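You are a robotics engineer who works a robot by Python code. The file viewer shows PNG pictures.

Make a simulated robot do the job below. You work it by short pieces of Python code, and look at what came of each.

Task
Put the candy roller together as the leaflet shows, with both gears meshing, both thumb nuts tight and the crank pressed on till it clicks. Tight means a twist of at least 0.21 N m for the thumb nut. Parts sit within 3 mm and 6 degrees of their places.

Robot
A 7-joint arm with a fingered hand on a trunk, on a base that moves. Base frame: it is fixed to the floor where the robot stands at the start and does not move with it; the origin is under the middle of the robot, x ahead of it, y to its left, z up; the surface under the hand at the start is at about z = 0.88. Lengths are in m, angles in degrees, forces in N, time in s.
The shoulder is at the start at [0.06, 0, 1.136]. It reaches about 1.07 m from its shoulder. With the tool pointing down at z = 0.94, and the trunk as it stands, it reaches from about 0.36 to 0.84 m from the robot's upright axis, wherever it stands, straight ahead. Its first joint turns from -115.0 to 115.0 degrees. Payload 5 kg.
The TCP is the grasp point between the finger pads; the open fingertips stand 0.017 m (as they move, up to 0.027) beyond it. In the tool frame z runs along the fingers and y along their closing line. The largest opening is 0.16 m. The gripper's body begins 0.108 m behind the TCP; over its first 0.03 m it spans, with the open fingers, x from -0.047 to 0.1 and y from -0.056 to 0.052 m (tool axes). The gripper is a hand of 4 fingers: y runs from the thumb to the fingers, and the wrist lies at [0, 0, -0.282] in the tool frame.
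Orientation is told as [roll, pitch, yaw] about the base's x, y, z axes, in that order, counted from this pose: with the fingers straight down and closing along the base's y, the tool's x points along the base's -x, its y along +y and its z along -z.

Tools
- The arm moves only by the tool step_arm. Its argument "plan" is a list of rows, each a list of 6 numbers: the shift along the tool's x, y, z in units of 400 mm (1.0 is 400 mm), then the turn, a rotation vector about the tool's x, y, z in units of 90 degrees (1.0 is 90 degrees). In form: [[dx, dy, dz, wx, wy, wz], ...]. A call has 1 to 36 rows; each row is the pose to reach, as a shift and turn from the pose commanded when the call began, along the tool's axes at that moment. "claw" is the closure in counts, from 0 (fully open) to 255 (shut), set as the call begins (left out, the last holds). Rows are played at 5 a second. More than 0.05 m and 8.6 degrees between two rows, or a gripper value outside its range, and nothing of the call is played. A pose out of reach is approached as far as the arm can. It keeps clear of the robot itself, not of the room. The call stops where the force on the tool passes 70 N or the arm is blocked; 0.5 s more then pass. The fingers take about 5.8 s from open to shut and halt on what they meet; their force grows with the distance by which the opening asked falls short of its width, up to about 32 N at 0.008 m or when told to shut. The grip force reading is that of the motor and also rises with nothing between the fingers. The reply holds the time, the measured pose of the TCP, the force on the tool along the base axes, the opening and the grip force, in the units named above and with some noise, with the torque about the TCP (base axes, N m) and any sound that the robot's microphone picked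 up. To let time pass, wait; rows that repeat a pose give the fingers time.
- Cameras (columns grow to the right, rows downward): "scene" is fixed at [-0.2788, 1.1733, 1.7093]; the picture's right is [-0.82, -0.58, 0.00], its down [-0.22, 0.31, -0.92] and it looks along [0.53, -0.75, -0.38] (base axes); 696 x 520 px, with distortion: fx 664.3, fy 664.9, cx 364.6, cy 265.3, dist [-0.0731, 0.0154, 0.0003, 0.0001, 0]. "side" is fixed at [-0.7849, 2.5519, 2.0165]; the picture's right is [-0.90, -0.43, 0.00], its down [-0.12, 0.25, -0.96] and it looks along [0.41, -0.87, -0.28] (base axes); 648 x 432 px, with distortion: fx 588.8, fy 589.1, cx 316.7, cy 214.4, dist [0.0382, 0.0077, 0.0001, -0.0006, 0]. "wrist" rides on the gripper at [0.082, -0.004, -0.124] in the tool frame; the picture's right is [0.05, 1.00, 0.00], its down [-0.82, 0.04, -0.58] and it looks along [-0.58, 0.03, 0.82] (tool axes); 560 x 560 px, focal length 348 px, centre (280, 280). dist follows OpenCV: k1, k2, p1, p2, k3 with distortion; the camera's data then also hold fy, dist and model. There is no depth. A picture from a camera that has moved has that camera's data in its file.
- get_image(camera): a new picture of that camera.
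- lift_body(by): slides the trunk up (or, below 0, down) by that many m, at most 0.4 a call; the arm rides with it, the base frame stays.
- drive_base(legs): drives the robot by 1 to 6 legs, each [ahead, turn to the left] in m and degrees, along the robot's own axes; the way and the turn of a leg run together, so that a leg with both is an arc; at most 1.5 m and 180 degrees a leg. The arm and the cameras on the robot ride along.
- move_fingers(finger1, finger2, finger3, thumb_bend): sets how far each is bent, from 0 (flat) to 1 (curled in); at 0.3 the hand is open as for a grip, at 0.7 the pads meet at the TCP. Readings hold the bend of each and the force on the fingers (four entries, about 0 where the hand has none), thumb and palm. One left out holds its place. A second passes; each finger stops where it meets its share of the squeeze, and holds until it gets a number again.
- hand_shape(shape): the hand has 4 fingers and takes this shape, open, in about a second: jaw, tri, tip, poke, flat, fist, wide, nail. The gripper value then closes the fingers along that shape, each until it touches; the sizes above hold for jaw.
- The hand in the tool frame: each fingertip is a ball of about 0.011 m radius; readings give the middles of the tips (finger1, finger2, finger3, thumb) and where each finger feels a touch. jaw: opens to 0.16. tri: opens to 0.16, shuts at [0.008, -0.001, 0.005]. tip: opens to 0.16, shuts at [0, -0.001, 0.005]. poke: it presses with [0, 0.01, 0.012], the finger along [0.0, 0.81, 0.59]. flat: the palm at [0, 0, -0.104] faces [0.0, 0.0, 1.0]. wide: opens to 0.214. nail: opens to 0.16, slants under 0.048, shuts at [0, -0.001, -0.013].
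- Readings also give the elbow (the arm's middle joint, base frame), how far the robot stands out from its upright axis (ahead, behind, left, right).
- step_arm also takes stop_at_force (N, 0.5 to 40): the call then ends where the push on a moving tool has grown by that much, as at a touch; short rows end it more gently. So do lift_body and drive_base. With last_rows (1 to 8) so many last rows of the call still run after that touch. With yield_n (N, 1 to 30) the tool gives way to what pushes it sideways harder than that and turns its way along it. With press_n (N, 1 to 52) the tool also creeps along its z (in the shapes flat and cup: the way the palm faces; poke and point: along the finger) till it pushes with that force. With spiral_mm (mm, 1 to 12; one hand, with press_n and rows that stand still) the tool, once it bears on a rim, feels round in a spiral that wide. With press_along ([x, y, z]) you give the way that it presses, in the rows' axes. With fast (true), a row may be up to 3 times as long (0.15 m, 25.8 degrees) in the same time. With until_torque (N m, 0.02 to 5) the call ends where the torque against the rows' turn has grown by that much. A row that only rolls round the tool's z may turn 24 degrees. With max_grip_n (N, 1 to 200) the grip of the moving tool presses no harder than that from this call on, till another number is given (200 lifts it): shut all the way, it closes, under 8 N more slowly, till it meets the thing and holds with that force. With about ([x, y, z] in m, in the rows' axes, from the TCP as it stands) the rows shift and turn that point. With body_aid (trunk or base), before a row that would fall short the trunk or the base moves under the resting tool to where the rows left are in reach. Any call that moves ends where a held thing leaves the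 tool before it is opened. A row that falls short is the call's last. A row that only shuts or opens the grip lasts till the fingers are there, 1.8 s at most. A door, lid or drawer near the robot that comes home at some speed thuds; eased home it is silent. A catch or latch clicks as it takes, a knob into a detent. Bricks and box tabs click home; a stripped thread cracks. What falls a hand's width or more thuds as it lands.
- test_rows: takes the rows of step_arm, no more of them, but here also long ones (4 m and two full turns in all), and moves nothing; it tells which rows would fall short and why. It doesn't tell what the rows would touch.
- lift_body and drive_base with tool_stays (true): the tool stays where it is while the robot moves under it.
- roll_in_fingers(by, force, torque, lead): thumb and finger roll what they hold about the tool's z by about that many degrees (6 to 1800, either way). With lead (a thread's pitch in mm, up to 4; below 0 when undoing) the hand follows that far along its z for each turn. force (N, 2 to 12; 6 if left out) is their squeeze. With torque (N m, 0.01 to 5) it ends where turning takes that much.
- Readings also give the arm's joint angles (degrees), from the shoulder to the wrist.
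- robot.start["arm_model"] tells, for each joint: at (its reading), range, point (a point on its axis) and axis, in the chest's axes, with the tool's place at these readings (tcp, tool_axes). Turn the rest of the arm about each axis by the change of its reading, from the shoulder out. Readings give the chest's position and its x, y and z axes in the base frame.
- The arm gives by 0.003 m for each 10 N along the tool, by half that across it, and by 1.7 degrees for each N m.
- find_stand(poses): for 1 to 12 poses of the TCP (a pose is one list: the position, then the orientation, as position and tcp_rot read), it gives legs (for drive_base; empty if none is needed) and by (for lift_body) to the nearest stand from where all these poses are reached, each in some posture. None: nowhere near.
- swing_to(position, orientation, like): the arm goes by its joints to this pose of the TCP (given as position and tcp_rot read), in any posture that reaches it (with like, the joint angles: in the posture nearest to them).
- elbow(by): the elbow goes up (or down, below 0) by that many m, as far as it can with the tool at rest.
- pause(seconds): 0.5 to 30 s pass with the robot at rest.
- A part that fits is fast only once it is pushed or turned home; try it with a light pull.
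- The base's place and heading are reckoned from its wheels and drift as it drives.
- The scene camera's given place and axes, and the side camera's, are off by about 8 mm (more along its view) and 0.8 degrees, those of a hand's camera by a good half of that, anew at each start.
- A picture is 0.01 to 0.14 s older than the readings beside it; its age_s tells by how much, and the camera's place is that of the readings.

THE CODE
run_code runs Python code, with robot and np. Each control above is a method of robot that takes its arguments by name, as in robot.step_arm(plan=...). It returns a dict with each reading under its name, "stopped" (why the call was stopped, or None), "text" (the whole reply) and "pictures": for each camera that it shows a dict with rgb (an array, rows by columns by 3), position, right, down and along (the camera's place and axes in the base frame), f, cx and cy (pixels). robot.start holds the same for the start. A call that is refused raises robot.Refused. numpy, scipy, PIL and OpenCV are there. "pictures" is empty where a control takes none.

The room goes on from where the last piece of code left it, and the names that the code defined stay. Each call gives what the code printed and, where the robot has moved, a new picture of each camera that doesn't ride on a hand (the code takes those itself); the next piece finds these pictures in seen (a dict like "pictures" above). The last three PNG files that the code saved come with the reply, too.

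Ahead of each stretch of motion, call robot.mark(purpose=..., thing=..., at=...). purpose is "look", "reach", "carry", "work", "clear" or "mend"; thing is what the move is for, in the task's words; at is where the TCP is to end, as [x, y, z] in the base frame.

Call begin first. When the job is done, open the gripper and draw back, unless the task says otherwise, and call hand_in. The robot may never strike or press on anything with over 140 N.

Request:
begin()

```text
The code runs in /workdir/runs/start0.
time_s: 0.0
position: [0.4556, 0.0286, 1.2368]
tcp_rot: [0.0, 0.0, 0.0]
ft_force: [-0.2, -0.6, 0.6]
ft_torque: [-0.02, 0.01, -0.02]
grip_width: 0.16
finger_force: 0.0
shape: jaw
bend: [0.3, 0.3, 0.3, 0.3]
finger forces: [0.0, 0.0, 0.1, 0.0, 0.0, 0.1]
fingertips: [[0.0301, 0.0897, 0.0067], [0.0, 0.0901, 0.0071], [-0.0297, 0.0893, 0.0068], [-0.0004, -0.0922, 0.0048]]
joint angles: [4.2, -5.7, 7.7, 102.2, -30.3, 100.5, -117.7]
elbow: [0.062, 0.0044, 1.5247]
trunk travel left (down, up): [-0.745, 0.245]
robot x, y, heading: [-0.0013, -0.001, -0.3]
stands out: [0.518, 0.302, 0.345, 0.345]
chest position: [-0.0009, 0.0002, 1.1359]
chest axes: [[1.0, 0.0, 0.0], [0.0, 1.0, -0.0001], [0.0, 0.0001, 1.0]]
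at 0 s; pictures: scene, side
```

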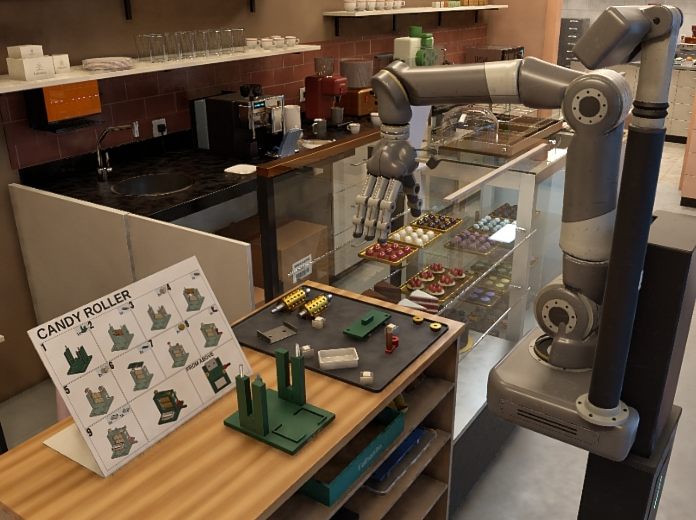

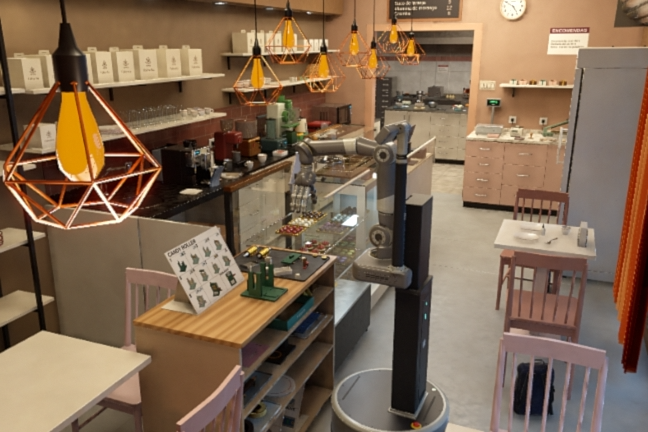

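```python
import cv2, json
from PIL import Image
print(robot.start.keys())
print(robot.start['arm_model'])
for k,v in robot.start['pictures'].items():
    print(k,{a:b for a,b in v.items() if a!='rgb'})
w=robot.get_image(camera='wrist')
print(w.keys())
p=w['pictures']['wrist']; print({a:b for a,b in p.items() if a!='rgb'})
Image.fromarray(p['rgb']).resize((1120,1120),Image.BICUBIC).save('w.png')
s=robot.start['pictures']['scene']['rgb']
Image.fromarray(s[240:490,10:270]).resize((1300,1250),Image.BICUBIC).save('a.png')
Image.fromarray(s[265:465,210:470]).resize((1300,1000),Image.BICUBIC).save('b.png')
```

```text
dict_keys(['stopped', 'text', 'time_s', 'position', 'tcp_rot', 'ft_force', 'ft_torque', 'grip_width', 'finger_force', 'shape', 'bend', 'finger forces', 'fingertips', 'joint angles', 'elbow', 'trunk travel left (down, up)', 'robot x, y, heading', 'stands out', 'chest position', 'chest axes', 'pictures', 'arm_model'])
{'at': [4.22, -5.72, 7.68, 102.19, -30.26, 100.5, -117.68], 'range': [[-112.0, 112.0], [-18.0, 155.0], [-147.0, 147.0], [2.0, 147.0], [-164.0, 164.0], [-164.0, 164.0], [-172.0, 172.0]], 'point': [[0.06, -0.0001, -0.0999], [0.06, -0.0001, 0.0001], [0.0484, 0.0008, 0.1156], [0.0608, 0.0051, 0.3889], [0.19, 0.0132, 0.4139], [0.4552, 0.0286, 0.3836], [0.4552, 0.0286, 0.3136]], 'axis': [[0.0, 0.0001, -1.0], [0.0735, 0.9973, 0.0001], [-0.0993, 0.0073, 0.995], [-0.0597, 0.9981, -0.0132], [0.9918, 0.0578, -0.1135], [0.4023, 0.7668, -0.5002], [0.0, -0.0001, -1.0]], 'slides': [False, False, False, False, False, False, False], 'tcp': [0.4552, 0.0286, 0.1018], 'tool_axes': [[-1.0, 0.0, 0.0], [0.0, 1.0, -0.0001], [0.0, -0.0001, -1.0]]}
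scene {'position': array([-0.2788,  1.1733,  1.7093]), 'right': array([-0.816, -0.578,  0.   ]), 'down': array([-0.2204,  0.3112, -0.9244]), 'along': array([ 0.5343, -0.7544, -0.3814]), 'f': 664.3, 'cx': 364.6, 'cy': 265.3, 'fy': 664.9, 'dist': array([-0.0731,  0.0154,  0.0003,  0.0001,  0.    ]), 'model': 'radial', 'age_s': 0.028}
wrist {'position': array([0.374 , 0.0257, 1.3618]), 'right': array([-0.0532,  0.9986, -0.002 ]), 'down': array([0.8156, 0.0446, 0.5769]), 'along': array([ 0.5762,  0.0291, -0.8168]), 'f': 347.5, 'cx': 280.0, 'cy': 280.0, 'age_s': 0.027}
side {'position': array([-0.7849,  2.5519,  2.0165]), 'right': array([-0.9026, -0.4304,  0.    ]), 'down': array([-0.1201,  0.2518, -0.9603]), 'along': array([ 0.4134, -0.8668, -0.2789]), 'f': 588.8, 'cx': 316.7, 'cy': 214.4, 'fy': 589.1, 'dist': array([ 0.0382,  0.0077,  0.0001, -0.0006,  0.    ]), 'model': 'radial', 'age_s': 0.017}
dict_keys(['stopped', 'text', 'taken', 'pictures'])
{'position': array([0.374 , 0.0257, 1.3618]), 'right': array([-0.0532,  0.9986, -0.002 ]), 'down': array([0.8156, 0.0446, 0.5769]), 'along': array([ 0.5762,  0.0291, -0.8168]), 'f': 347.5, 'cx': 280.0, 'cy': 280.0, 'age_s': 0.027}
at 0 s; pictures: w.png, a.png, b.png
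```

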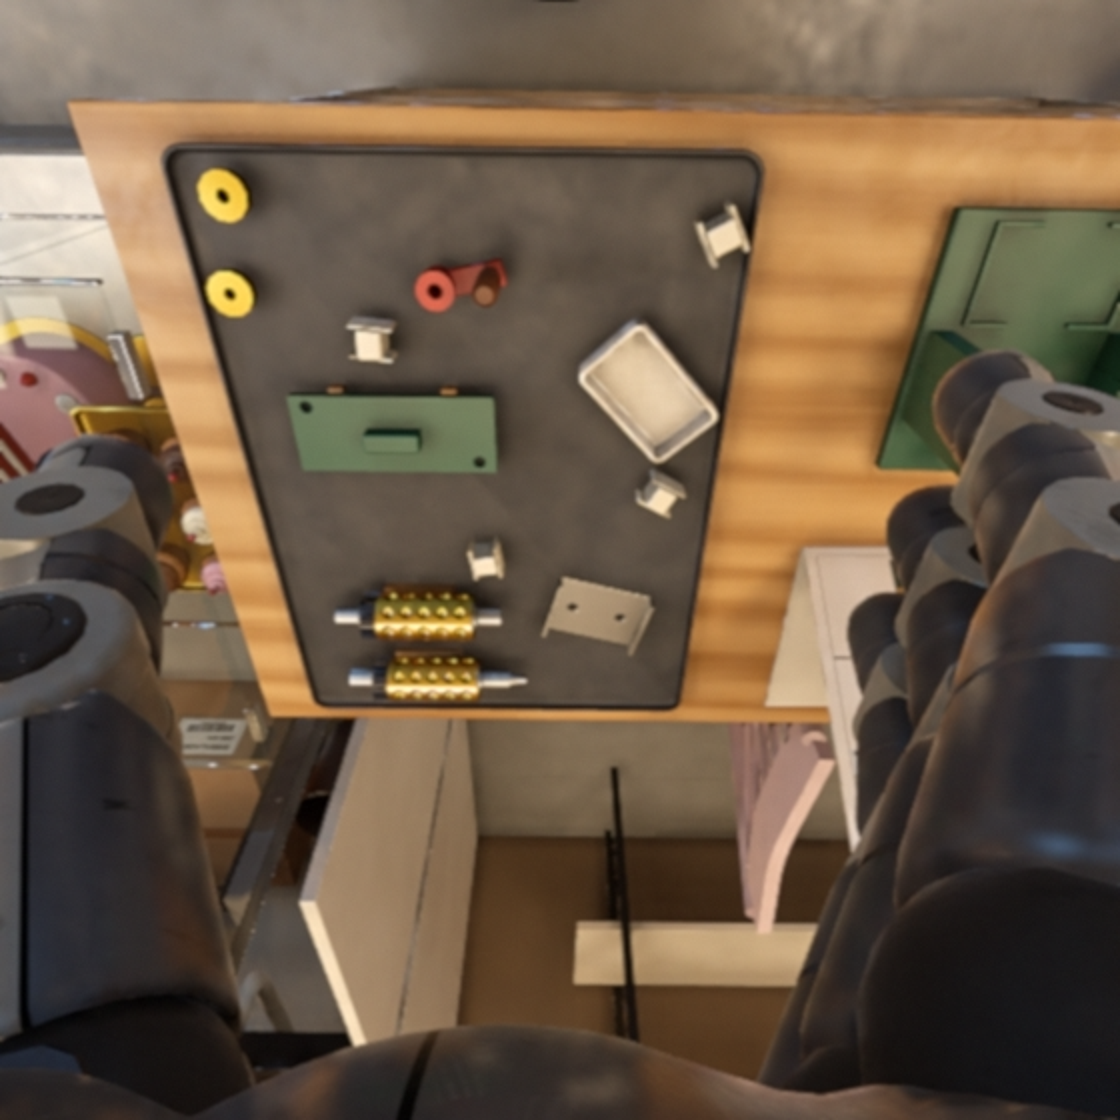

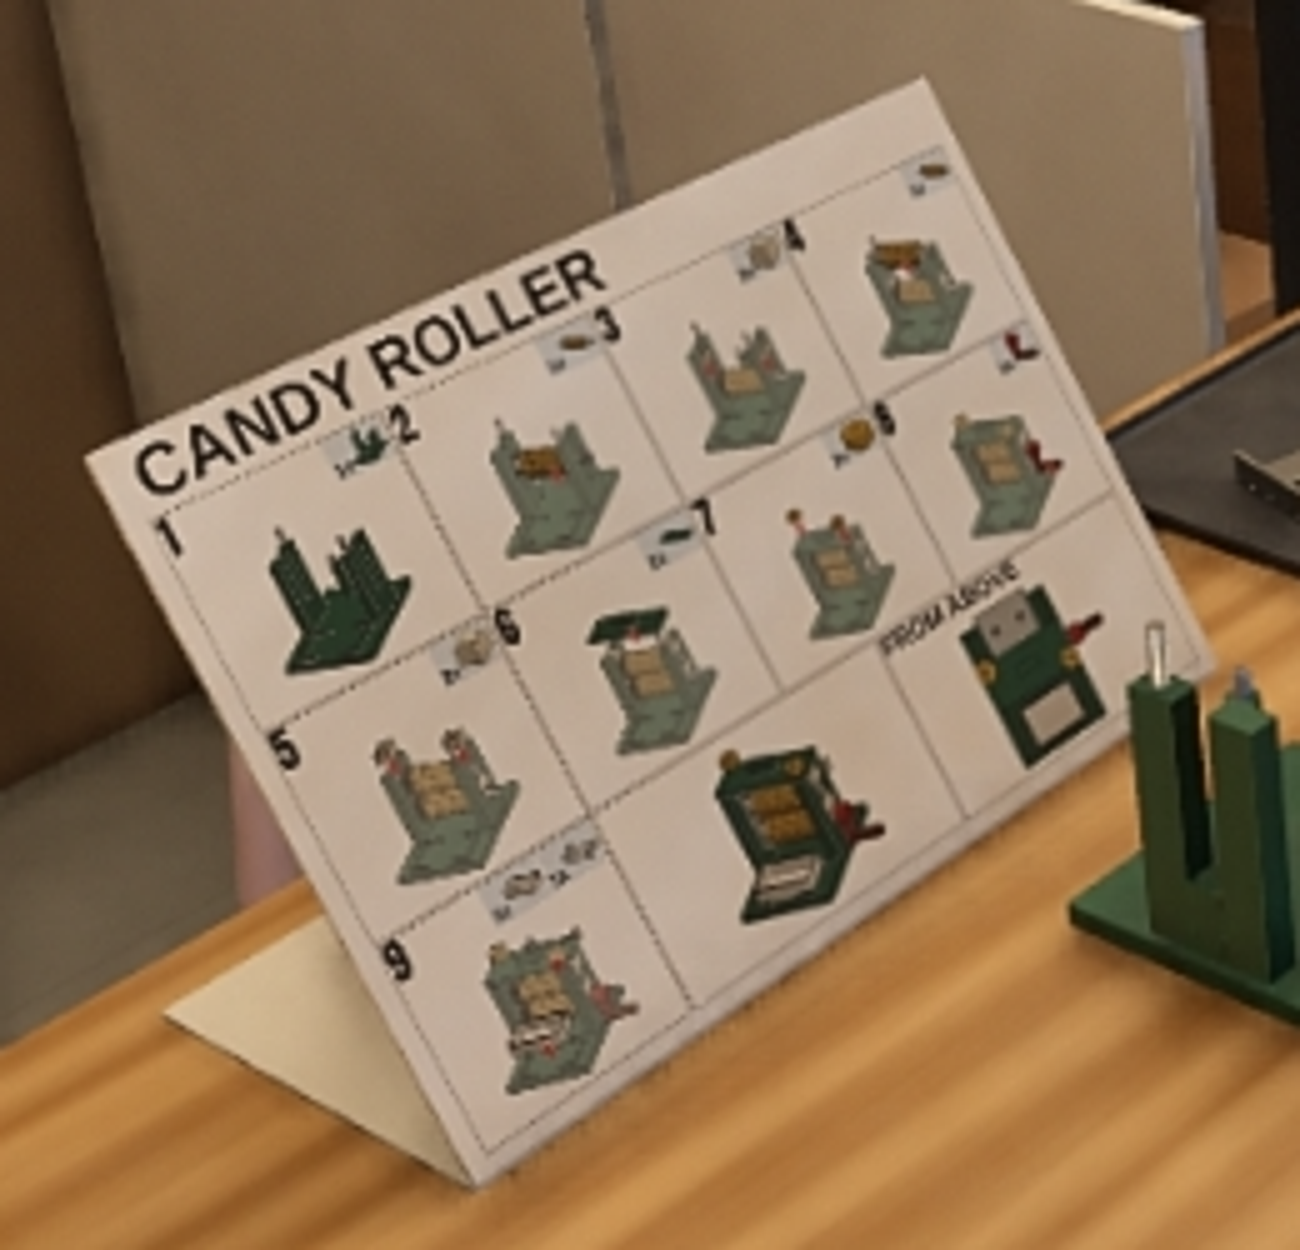

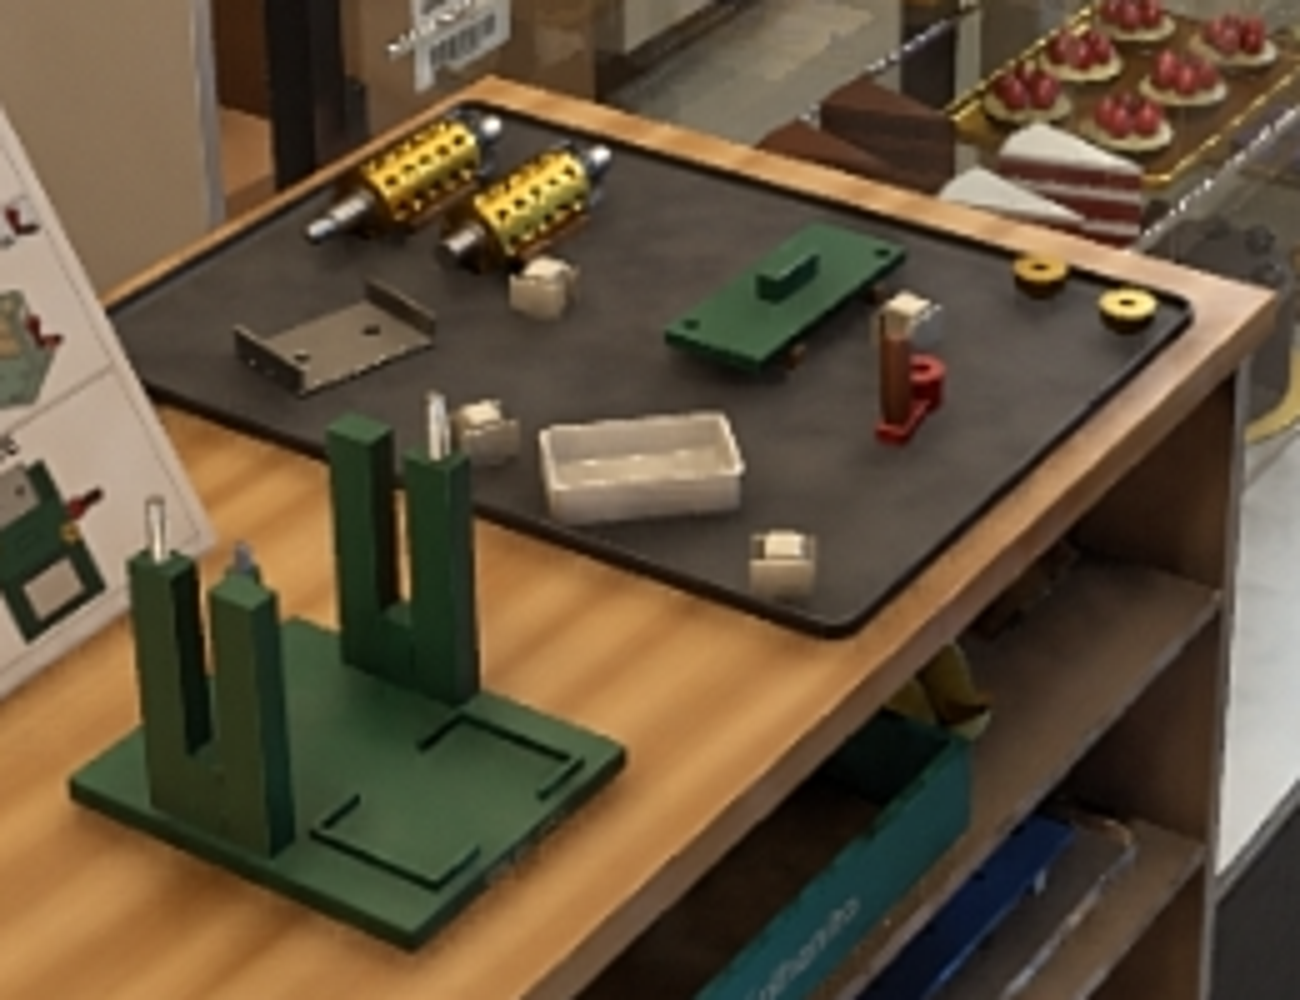

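```python
from scipy.spatial.transform import Rotation as Rot
from PIL import ImageDraw
np.set_printoptions(precision=4,suppress=True,linewidth=160)
def grab(cam,n=6):
    ims=[];
    for i in range(n):
        p=robot.get_image(camera=cam)['pictures'][cam]; ims.append(p['rgb'].astype(np.float32))
    q=dict(p); q['rgb']=np.clip(np.mean(ims,0),0,255).round().astype(np.uint8); q['sd']=np.std(ims,0).mean()
    return q
def Rc(c):
    R=np.array([c['right'],c['down'],c['along']],float).T
    u,s,vt=np.linalg.svd(R); return u@vt
def Kc(c): return np.array([[c['f'],0,c['cx']],[0,c.get('fy',c['f']),c['cy']],[0,0,1.]])
def Dc(c): return np.array(c.get('dist',np.zeros(5)),float)
def ray(c,u,v):
    x=cv2.undistortPoints(np.array([[[u,v]]],float),Kc(c),Dc(c))[0,0]
    d=Rc(c)@np.array([x[0],x[1],1]); return np.array(c['position'],float),d/np.linalg.norm(d)
def onz(c,u,v,z):
    o,d=ray(c,u,v); return o+d*(z-o[2])/d[2]
def proj(c,P):
    P=np.atleast_2d(np.array(P,float)); X=(P-c['position'])@Rc(c)
    return cv2.projectPoints(X,np.zeros(3),np.zeros(3),Kc(c),Dc(c))[0][:,0]
def tri(obs):
    A=np.zeros((3,3));b=np.zeros(3)
    for c,u,v in obs:
        o,d=ray(c,u,v);M=np.eye(3)-np.outer(d,d);A+=M;b+=M@o
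    P=np.linalg.solve(A,b)
    return P,[np.round(proj(c,P)[0]-[u,v],1) for c,u,v in obs]
def crop(c,x0,y0,x1,y1,name,scale=None,grid=True,pts=None,gamma=1.0,lines=None):
    im=c['rgb'] if isinstance(c,dict) else c
    if scale is None: scale=max(1,int(1200/max(x1-x0,y1-y0)))
    a=im[y0:y1,x0:x1]
    if gamma!=1: a=(255*(a/255.)**gamma).astype(np.uint8)
    I=Image.fromarray(a).resize((a.shape[1]*scale,a.shape[0]*scale),Image.LANCZOS)
    d=ImageDraw.Draw(I)
    f=lambda u,v:((u-x0+.5)*scale,(v-y0+.5)*scale)
    if grid:
        st=10 if scale>=5 else (20 if scale>=3 else 50)
        for u in range((x0//st+1)*st,x1,st):
            X=f(u,0)[0]; d.line([X,0,X,8],fill=(0,255,255)); d.text((X+2,8),str(u),fill=(0,255,255))
            for v in range((y0//st+1)*st,y1,st):
                X,Y=f(u,v); d.point([(X,Y),(X+1,Y),(X,Y+1),(X-1,Y),(X,Y-1)],fill=(0,255,255))
        for v in range((y0//st+1)*st,y1,st):
            Y=f(0,v)[1]; d.line([0,Y,8,Y],fill=(0,255,255)); d.text((10,Y-5),str(v),fill=(0,255,255))
    if pts is not None:
        for u,v in pts:
            X,Y=f(u,v); d.line([X-5,Y,X+5,Y],fill=(255,0,255)); d.line([X,Y-5,X,Y+5],fill=(255,0,255))
    if lines is not None:
        for L in lines:
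            d.line([f(u,v) for u,v in L],fill=(255,0,255))
    I.save(name)
S0=grab('scene',12); W0=grab('wrist',12); D0=grab('side',12)
print(S0['sd'],W0['sd'],D0['sd'])
src=np.float32([[10+85/5,240+455/5],[10+923/5,240+75/5],[10+1217/5,240+665/5],[10+478/5,240+1188/5]])-.5
H=cv2.getPerspectiveTransform(src,np.float32([[0,0],[1400,0],[1400,1000],[0,1000]]))
Image.fromarray(cv2.warpPerspective(S0['rgb'],H,(1400,1000),flags=cv2.INTER_LANCZOS4)).save('a.png')
crop(W0,70,60,400,370,'w.png',scale=4)
crop(S0,215,335,345,460,'b.png',gamma=.7)
for n,u,v in [('leafL',105.6,477.6),('leafR',253,373),('base1',224,425),('base2',292,455),('base3',335,418)]:
    print(n,onz(S0,u,v,.88))
print(tri([(S0,210+1275/5,265+290/5),(W0,35,51)]))
print(tri([(S0,210+1128/5,265+301/5),(W0,111,97.5)]))
print(tri([(S0,210+1040/5,265+268/5),(W0,115,147)]))
print(tri([(S0,210+690/5,265+324/5),(W0,239.5,231)]))
print(tri([(S0,210+625/5,265+748/5),(W0,479,104)]))
```

```text
0.7175938 4.08007 0.730012
leafL [0.678 0.658 0.88 ]
leafR [0.7134 0.2276 0.88  ]
base1 [0.619  0.4114 0.88  ]
base2 [0.4402 0.4023 0.88  ]
base3 [0.4466 0.2571 0.88  ]
(array([ 0.4025, -0.2431,  0.9063]), [array([-0.2,  0.1]), array([-0.6, -0.6])])
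(array([ 0.4433, -0.1621,  0.9224]), [array([ 0.5, -0. ]), array([0.9, 1.1])])
(array([ 0.4989, -0.1694,  0.9216]), [array([0.9, 0.1]), array([1.3, 1.8])])
(array([ 0.6111, -0.0189,  0.9171]), [array([1.9, 0.9]), array([1.3, 3.6])])
(array([0.4327, 0.2688, 0.8993]), [array([1.7, 0.7]), array([0.7, 3.2])])
at 0 s; pictures: a.png, w.png, b.png
```

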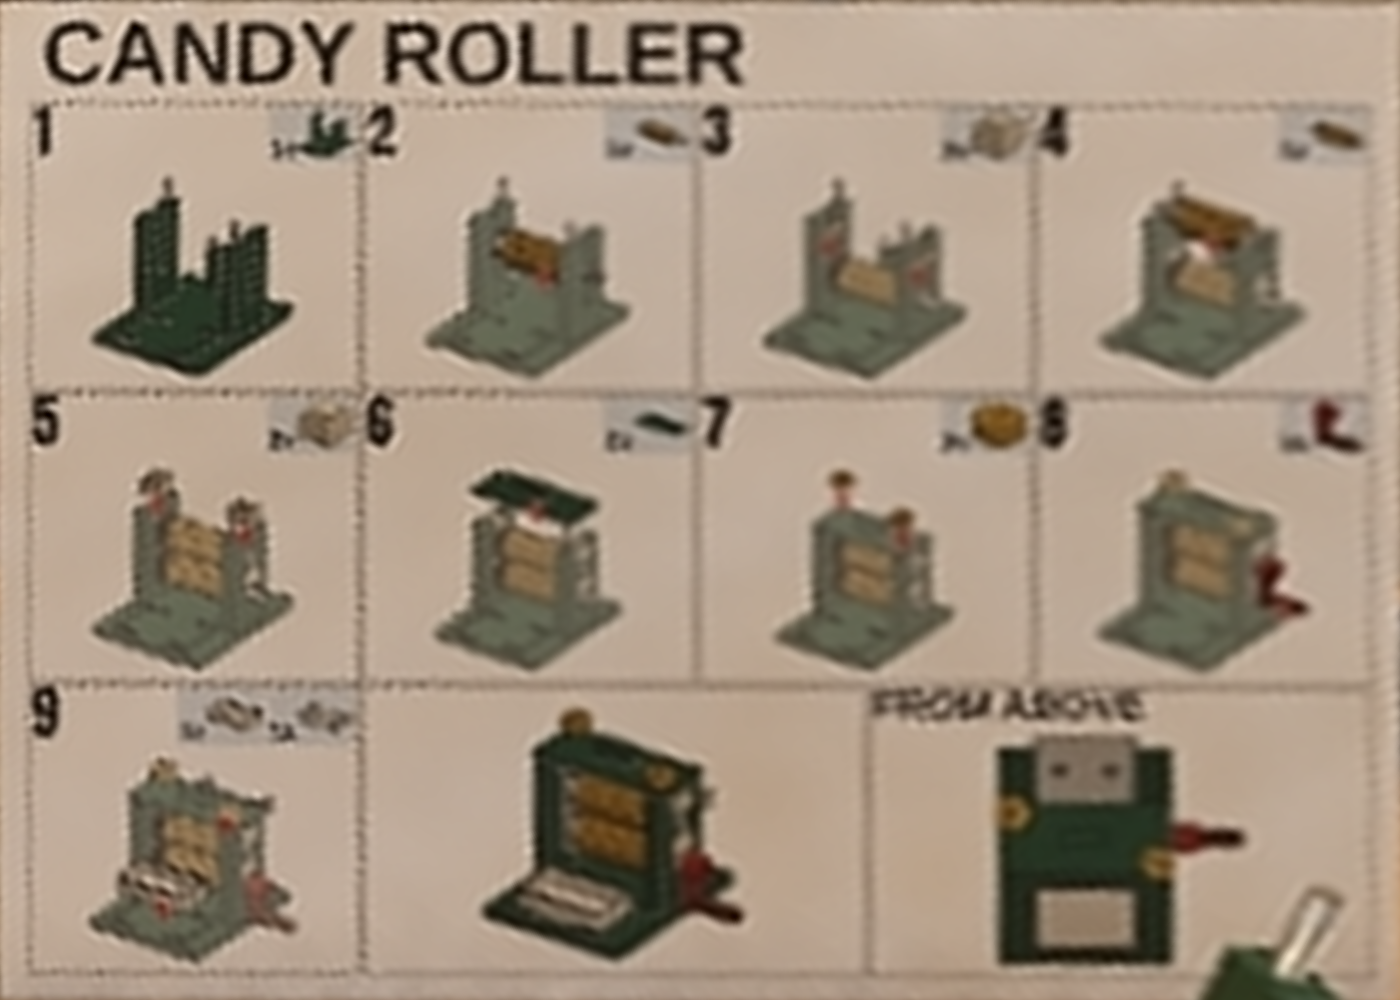

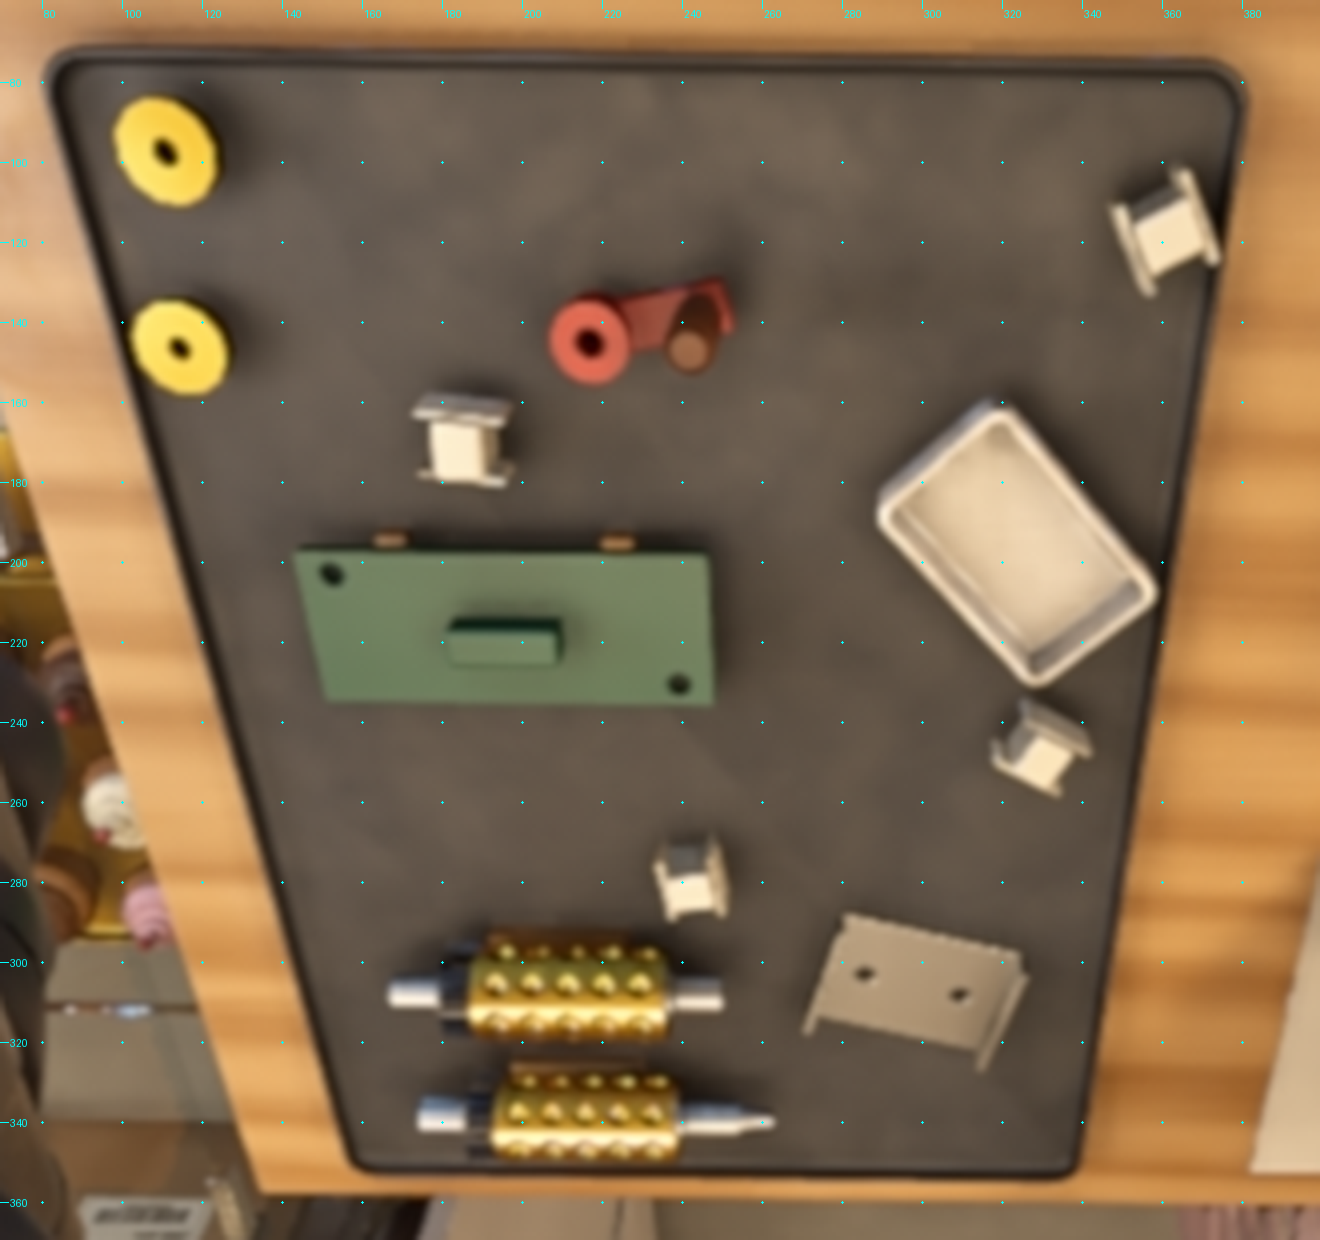

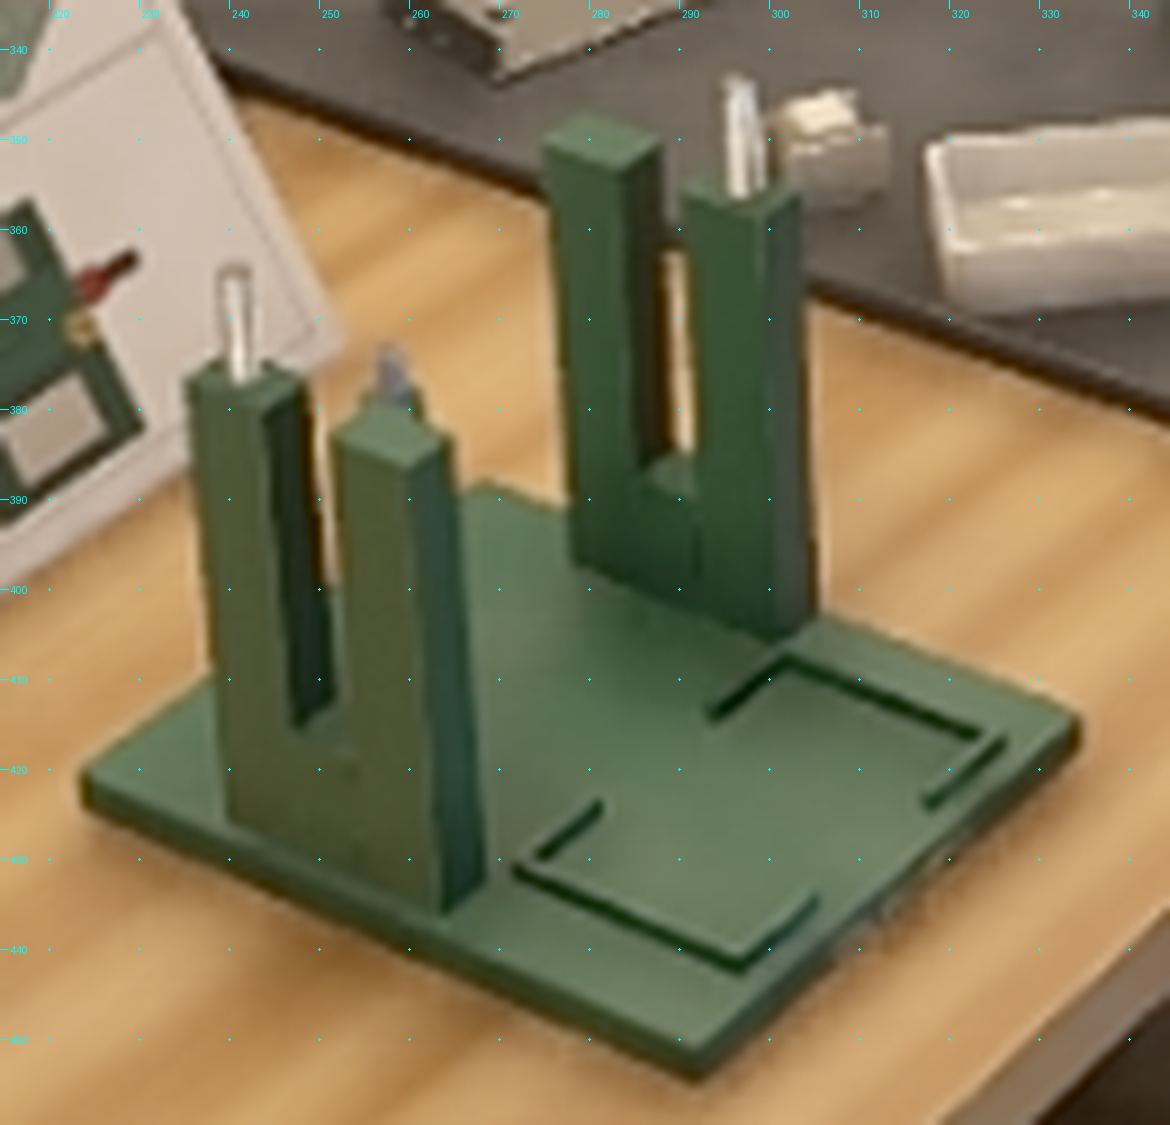

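```python
for W_,H_ in [(0.42,0.297)]:
    obj=np.float32([[0,0,0],[W_,0,0],[W_,H_,0],[0,H_,0]])
    ok,rv,tv=cv2.solvePnP(obj,src,Kc(S0),Dc(S0),flags=cv2.SOLVEPNP_IPPE)
    X=(cv2.Rodrigues(rv)[0]@obj.T+tv).T@Rc(S0).T
    s_=(0.885-S0['position'][2])/X[2:,2].mean()
    print(s_, X*s_+S0['position'], proj(S0,X+S0['position'])-src)
for n,u,v,z in [('drive roller',216,338,.91),('roller2',211,308,.91),('cap',196,221,.925),('nut1',111,97.5,.897),('nut2',114.5,146.5,.897),('crank',217,145,.91),('b1',361,118,.91),('b2',185,172,.91),('b3',330,251,.91),('b4',242,283,.91),('tray',324,196,.91),('feed',298,305,.887),('framecorner',479,104,.89),('framecorner2',440,233,.89)]:
    print(n,onz(W0,u,v,z))
R0=np.diag([-1.,1,-1])
def Rm(rpy): return Rot.from_euler('xyz',rpy,degrees=True).as_matrix()@R0
def rpy(R): return Rot.from_matrix(R@R0).as_euler('xyz',degrees=True)
AM=robot.start['arm_model']
def fk(q,chest=np.array([0,0,1.136]),allp=False):
    T=np.eye(4);pts=[]
    for i in range(7):
        a=np.array(AM['axis'][i]);a=a/np.linalg.norm(a);p=np.array(AM['point'][i])
        pts.append(T[:3,:3]@p+T[:3,3]+chest)
        Ri=Rot.from_rotvec(a*np.radians(q[i]-AM['at'][i])).as_matrix()
        M=np.eye(4);M[:3,:3]=Ri;M[:3,3]=p-Ri@p;T=T@M
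    P=T[:3,:3]@np.array(AM['tcp'])+T[:3,3]+chest; R=T[:3,:3]@R0
    return (P,R,np.array(pts)) if allp else (P,R)
class St: pass
st=St(); st.r=robot.start; st.p=np.array(robot.start['position']); st.R=Rm(robot.start['tcp_rot'])
def rows_for(poses,p0=None,Ra=None):
    p0=st.p if p0 is None else p0; Ra=st.R if Ra is None else Ra
    return [list(map(float,np.r_[Ra.T@(np.array(p)-p0)/.4, Rot.from_matrix(Ra.T@R).as_rotvec(degrees=True)/90])) for p,R in poses]
t=robot.test_rows(plan=rows_for([((.50,.33,1.14),Rm([0,0,0])),((.65,.43,1.11),Rm([0,-12,0]))]))
print(t)
```

```text
1.03120728785355 [[0.8239 0.6743 1.1517]
 [0.862  0.2429 1.1504]
 [0.7108 0.2303 0.8843]
 [0.6726 0.6618 0.8857]] [[ 0.0271 -0.3157]
 [ 0.0038  0.2565]
 [-0.0347 -0.2528]
 [ 0.0136  0.3068]]
drive roller [ 0.827  -0.0668  0.91  ]
roller2 [ 0.7569 -0.0715  0.91  ]
cap [ 0.5893 -0.0793  0.925 ]
nut1 [ 0.4462 -0.1737  0.897 ]
nut2 [ 0.5031 -0.182   0.897 ]
crank [ 0.4908 -0.0478  0.91  ]
b1 [0.4504 0.126  0.91  ]
b2 [ 0.527  -0.0913  0.91  ]
b3 [0.6353 0.114  0.91  ]
b4 [ 0.7019 -0.0187  0.91  ]
tray [0.5499 0.0941 0.91  ]
feed [0.7611 0.0771 0.887 ]
framecorner [0.4304 0.2715 0.89  ]
framecorner2 [0.6065 0.28   0.89  ]
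{'stopped': None, 'text': 'every row is in reach\nfingertips at the last pose, as now bent (base frame): [[0.622, 0.52, 1.098], [0.651, 0.52, 1.104], [0.68, 0.52, 1.11], [0.65, 0.338, 1.107]]', 'every row is in reach': '', 'fingertips at the last pose, as now bent (base frame)': [[0.622, 0.52, 1.098], [0.651, 0.52, 1.104], [0.68, 0.52, 1.11], [0.65, 0.338, 1.107]], 'pictures': {}}
at 0 s; pictures: scene, side
```

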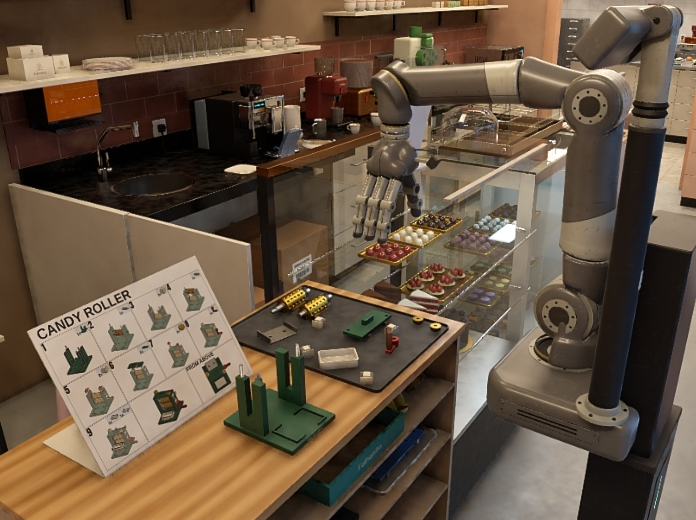

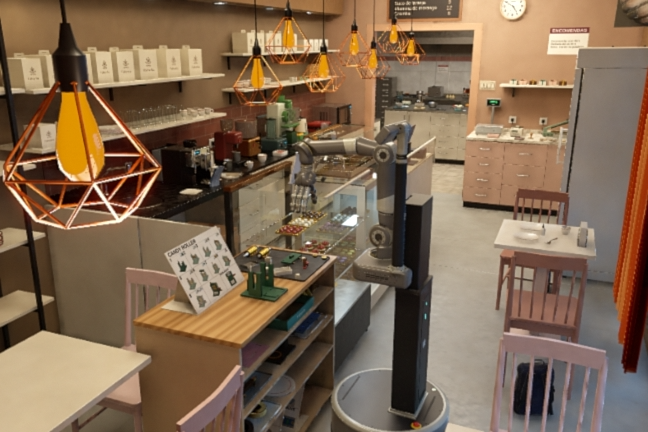

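```python
from scipy.spatial.transform import Slerp
from scipy.ndimage import gaussian_filter1d
def path(wps,vmax=.04,wmax=7.5,blend=1.2,p0=None,Ra=None,ease=True):
    P=[st.p if p0 is None else np.array(p0)]+[np.array(w[0],float) for w in wps]
    Rs=[st.R if Ra is None else Ra]+[w[1] if np.ndim(w[1])==2 else Rm(w[1]) for w in wps]
    Q=Rot.from_matrix(np.array(Rs))
    L=[max(np.linalg.norm(P[i+1]-P[i])/vmax,np.degrees((Q[i].inv()*Q[i+1]).magnitude())/wmax,1e-3) for i in range(len(wps))]
    s=np.r_[0,np.cumsum(L)];N=2000;u=np.linspace(0,s[-1],N)
    pp=np.array([np.interp(u,s,np.array(P)[:,k]) for k in range(3)]).T
    qq=Slerp(s,Q)(np.clip(u,0,s[-1])).as_quat()
    for i in range(1,N):
        if qq[i]@qq[i-1]<0: qq[i]*=-1
    X=np.c_[pp,qq]
    if len(wps)>1 and blend>0:
        E=np.r_[2*X[0]-X[:0:-1],X,2*X[-1]-X[-2::-1]]
        X=gaussian_filter1d(E,min(blend*.5/s[-1]*N,N/5),axis=0)[N-1:2*N-1]
    a=1.5 if (ease and s[-1]>1.5) else 0
    n=int(np.ceil(s[-1]+a)); t=np.linspace(0,n,n*50+1)
    v=np.minimum(1,np.minimum(t,n-t)/a) if a else np.ones_like(t)
    c=np.r_[0,np.cumsum((v[1:]+v[:-1])/2)];c/=c[-1]
    out=[]
    for k in range(1,n+1):
        x=X[int(round(c[k*50]*(N-1)))]; out.append((x[:3],Rot.from_quat(x[3:]).as_matrix()))
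    return out
def show(r,full=False):
    if full: print(r['text']); return
    ks=['stopped','time_s','position','tcp_rot','ft_force','ft_torque','grip_width','finger_force','joint angles']
    base=set(robot.start.keys())
    print({k:r[k] for k in ks if k in r},{k:v for k,v in r.items() if k not in base})
def sync(r=None):
    r=r or st.r; st.r=r; st.p=np.array(r['position']); st.R=Rm(r['tcp_rot'])
def play(poses,quiet=False,**kw):
    r=robot.step_arm(plan=rows_for(poses),**kw); st.r=r
    pm=np.array(r['position']);Rmm=Rm(r['tcp_rot'])
    if r['stopped'] or any(k in kw for k in('press_n','yield_n')) or np.linalg.norm(pm-poses[-1][0])>.012: sync(r)
    else: st.p,st.R=np.array(poses[-1][0]),poses[-1][1]
    if not quiet: show(r)
    return r
def go(wps,vmax=.04,wmax=7.5,blend=1.2,hold=0,ease=True,**kw):
    ps=path(wps,vmax,wmax,blend,ease=ease); ps+= [ps[-1]]*hold
    k=int(np.ceil(len(ps)/36)); m=int(np.ceil(len(ps)/k))
    for i in range(k):
        r=play(ps[i*m:(i+1)*m],**kw)
        if r['stopped']: break
    return r
V={'W0':W0}; W0['tp']=np.array(robot.start['position']); W0['tR']=Rm(robot.start['tcp_rot']); W0['r']=robot.start
def snap(name,n=10):
    c=grab('wrist',n); c['tp']=np.array(st.r['position']); c['tR']=Rm(st.r['tcp_rot']); c['r']=st.r; V[name]=c
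    crop(c,0,0,560,560,'w.png',scale=2); return c
robot.mark(purpose='look',thing='frame and leaflet',at=[.47,.33,1.10])
r=go([((.47,.33,1.10),[0,5,0])])
print(r['text'])
W1=snap('W1')
```

```text
{'stopped': None, 'time_s': 2.6, 'position': [0.4704, 0.3302, 1.1012], 'tcp_rot': [0.1, 4.8, -0.1], 'ft_force': [0.2, 0.5, 0.3], 'ft_torque': [0.01, -0.02, 0.0], 'grip_width': 0.16, 'finger_force': 0.0, 'joint angles': [-18.4, 20.5, 23.9, 92.2, -30.2, 86.2, -72.0]} {"joints allow a turn about the tool's z of": [260.0, -110.0]}
time_s: 2.6
position: [0.4704, 0.3302, 1.1012]
tcp_rot: [0.1, 4.8, -0.1]
ft_force: [0.2, 0.5, 0.3]
ft_torque: [0.01, -0.02, 0.0]
grip_width: 0.16
finger_force: 0.0
shape: jaw
bend: [0.3, 0.3, 0.3, 0.3]
finger forces: [0.1, 0.1, 0.0, 0.0, 0.0, 0.0]
fingertips: [[0.0304, 0.0899, 0.0058], [-0.0003, 0.0901, 0.0058], [-0.0297, 0.0902, 0.0064], [-0.0004, -0.0922, 0.0048]]
joint angles: [-18.4, 20.5, 23.9, 92.2, -30.2, 86.2, -72.0]
elbow: [0.2173, 0.068, 1.4859]
joints allow a turn about the tool's z of: [260.0, -110.0]
trunk travel left (down, up): [-0.745, 0.245]
robot x, y, heading: [-0.0013, -0.001, -0.3]
stands out: [0.549, 0.302, 0.433, 0.345]
chest position: [-0.0009, 0.0002, 1.1359]
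chest axes: [[1.0, 0.0, 0.0], [0.0, 1.0, -0.0001], [0.0, 0.0001, 1.0]]
at 3 s; pictures: scene, side, w.png
```

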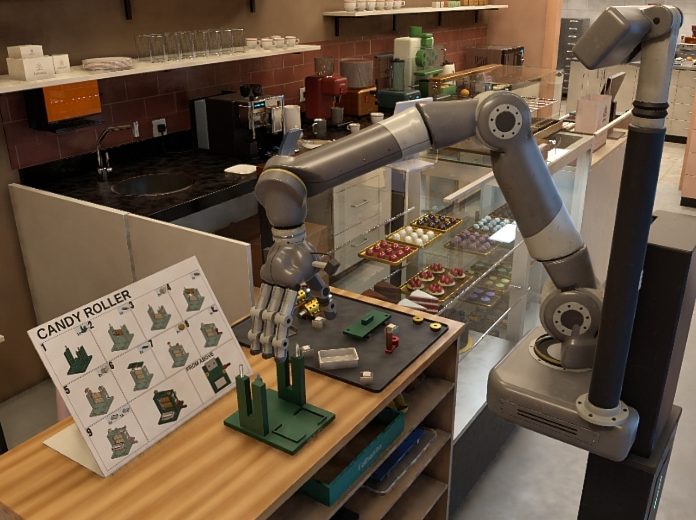

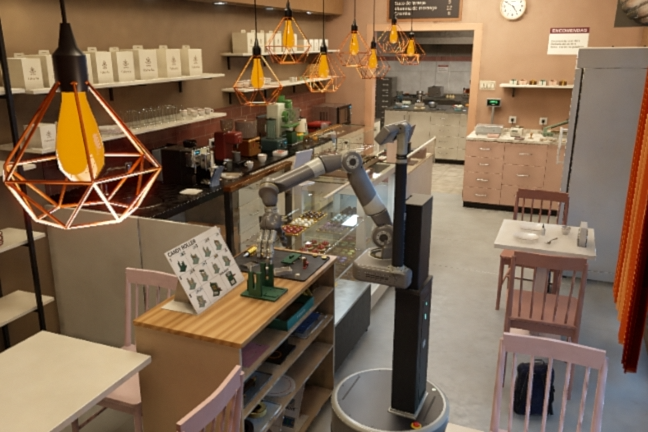

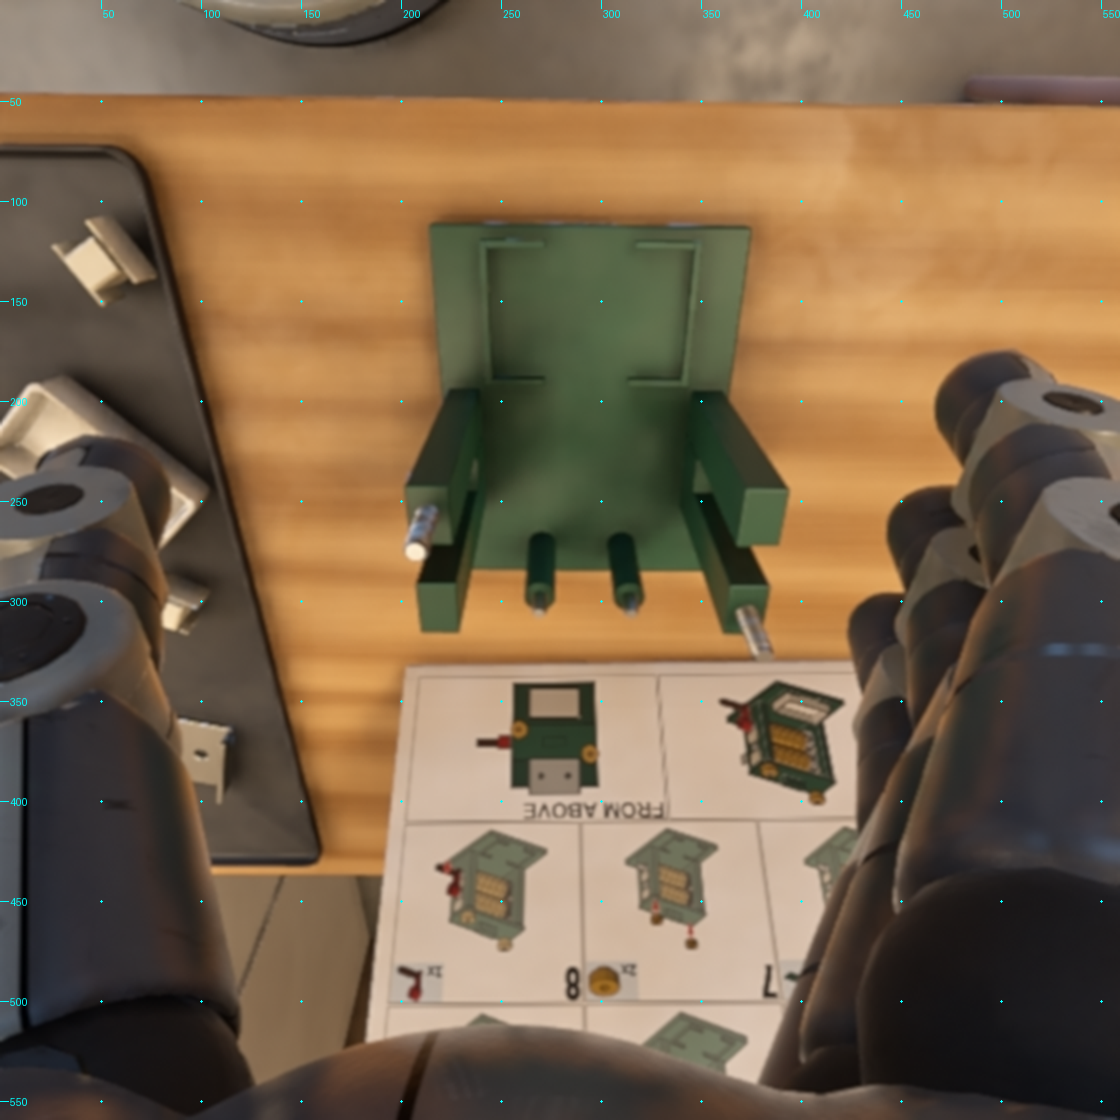

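```python
robot.mark(purpose='look',thing='leaflet',at=[.705,.465,1.125])
r=go([((.705,.465,1.125),[0,-27,0])])
W2=snap('W2',16)
a=W2['rgb'][::-1,::-1]
sh=lambda a:np.clip(a.astype(float)*2.2-1.2*cv2.GaussianBlur(a.astype(np.float32),(0,0),1.2),0,255).astype(np.uint8)
crop(sh(a),0,150,300,560,'a.png',scale=4,grid=False)
crop(sh(a),260,150,560,560,'b.png',scale=4,grid=False)
```

```text
{'stopped': None, 'time_s': 4.8, 'position': [0.7039, 0.465, 1.1269], 'tcp_rot': [-0.2, -27.1, -0.1], 'ft_force': [-0.4, -0.4, 0.4], 'ft_torque': [0.0, -0.03, 0.02], 'grip_width': 0.16, 'finger_force': 0.1, 'joint angles': [-35.5, 45.2, 14.2, 52.0, -53.5, 78.2, -59.6]} {"joints allow a turn about the tool's z of": [270.0, -110.0]}
at 5 s; pictures: scene, side, w.png, a.png, b.png
```

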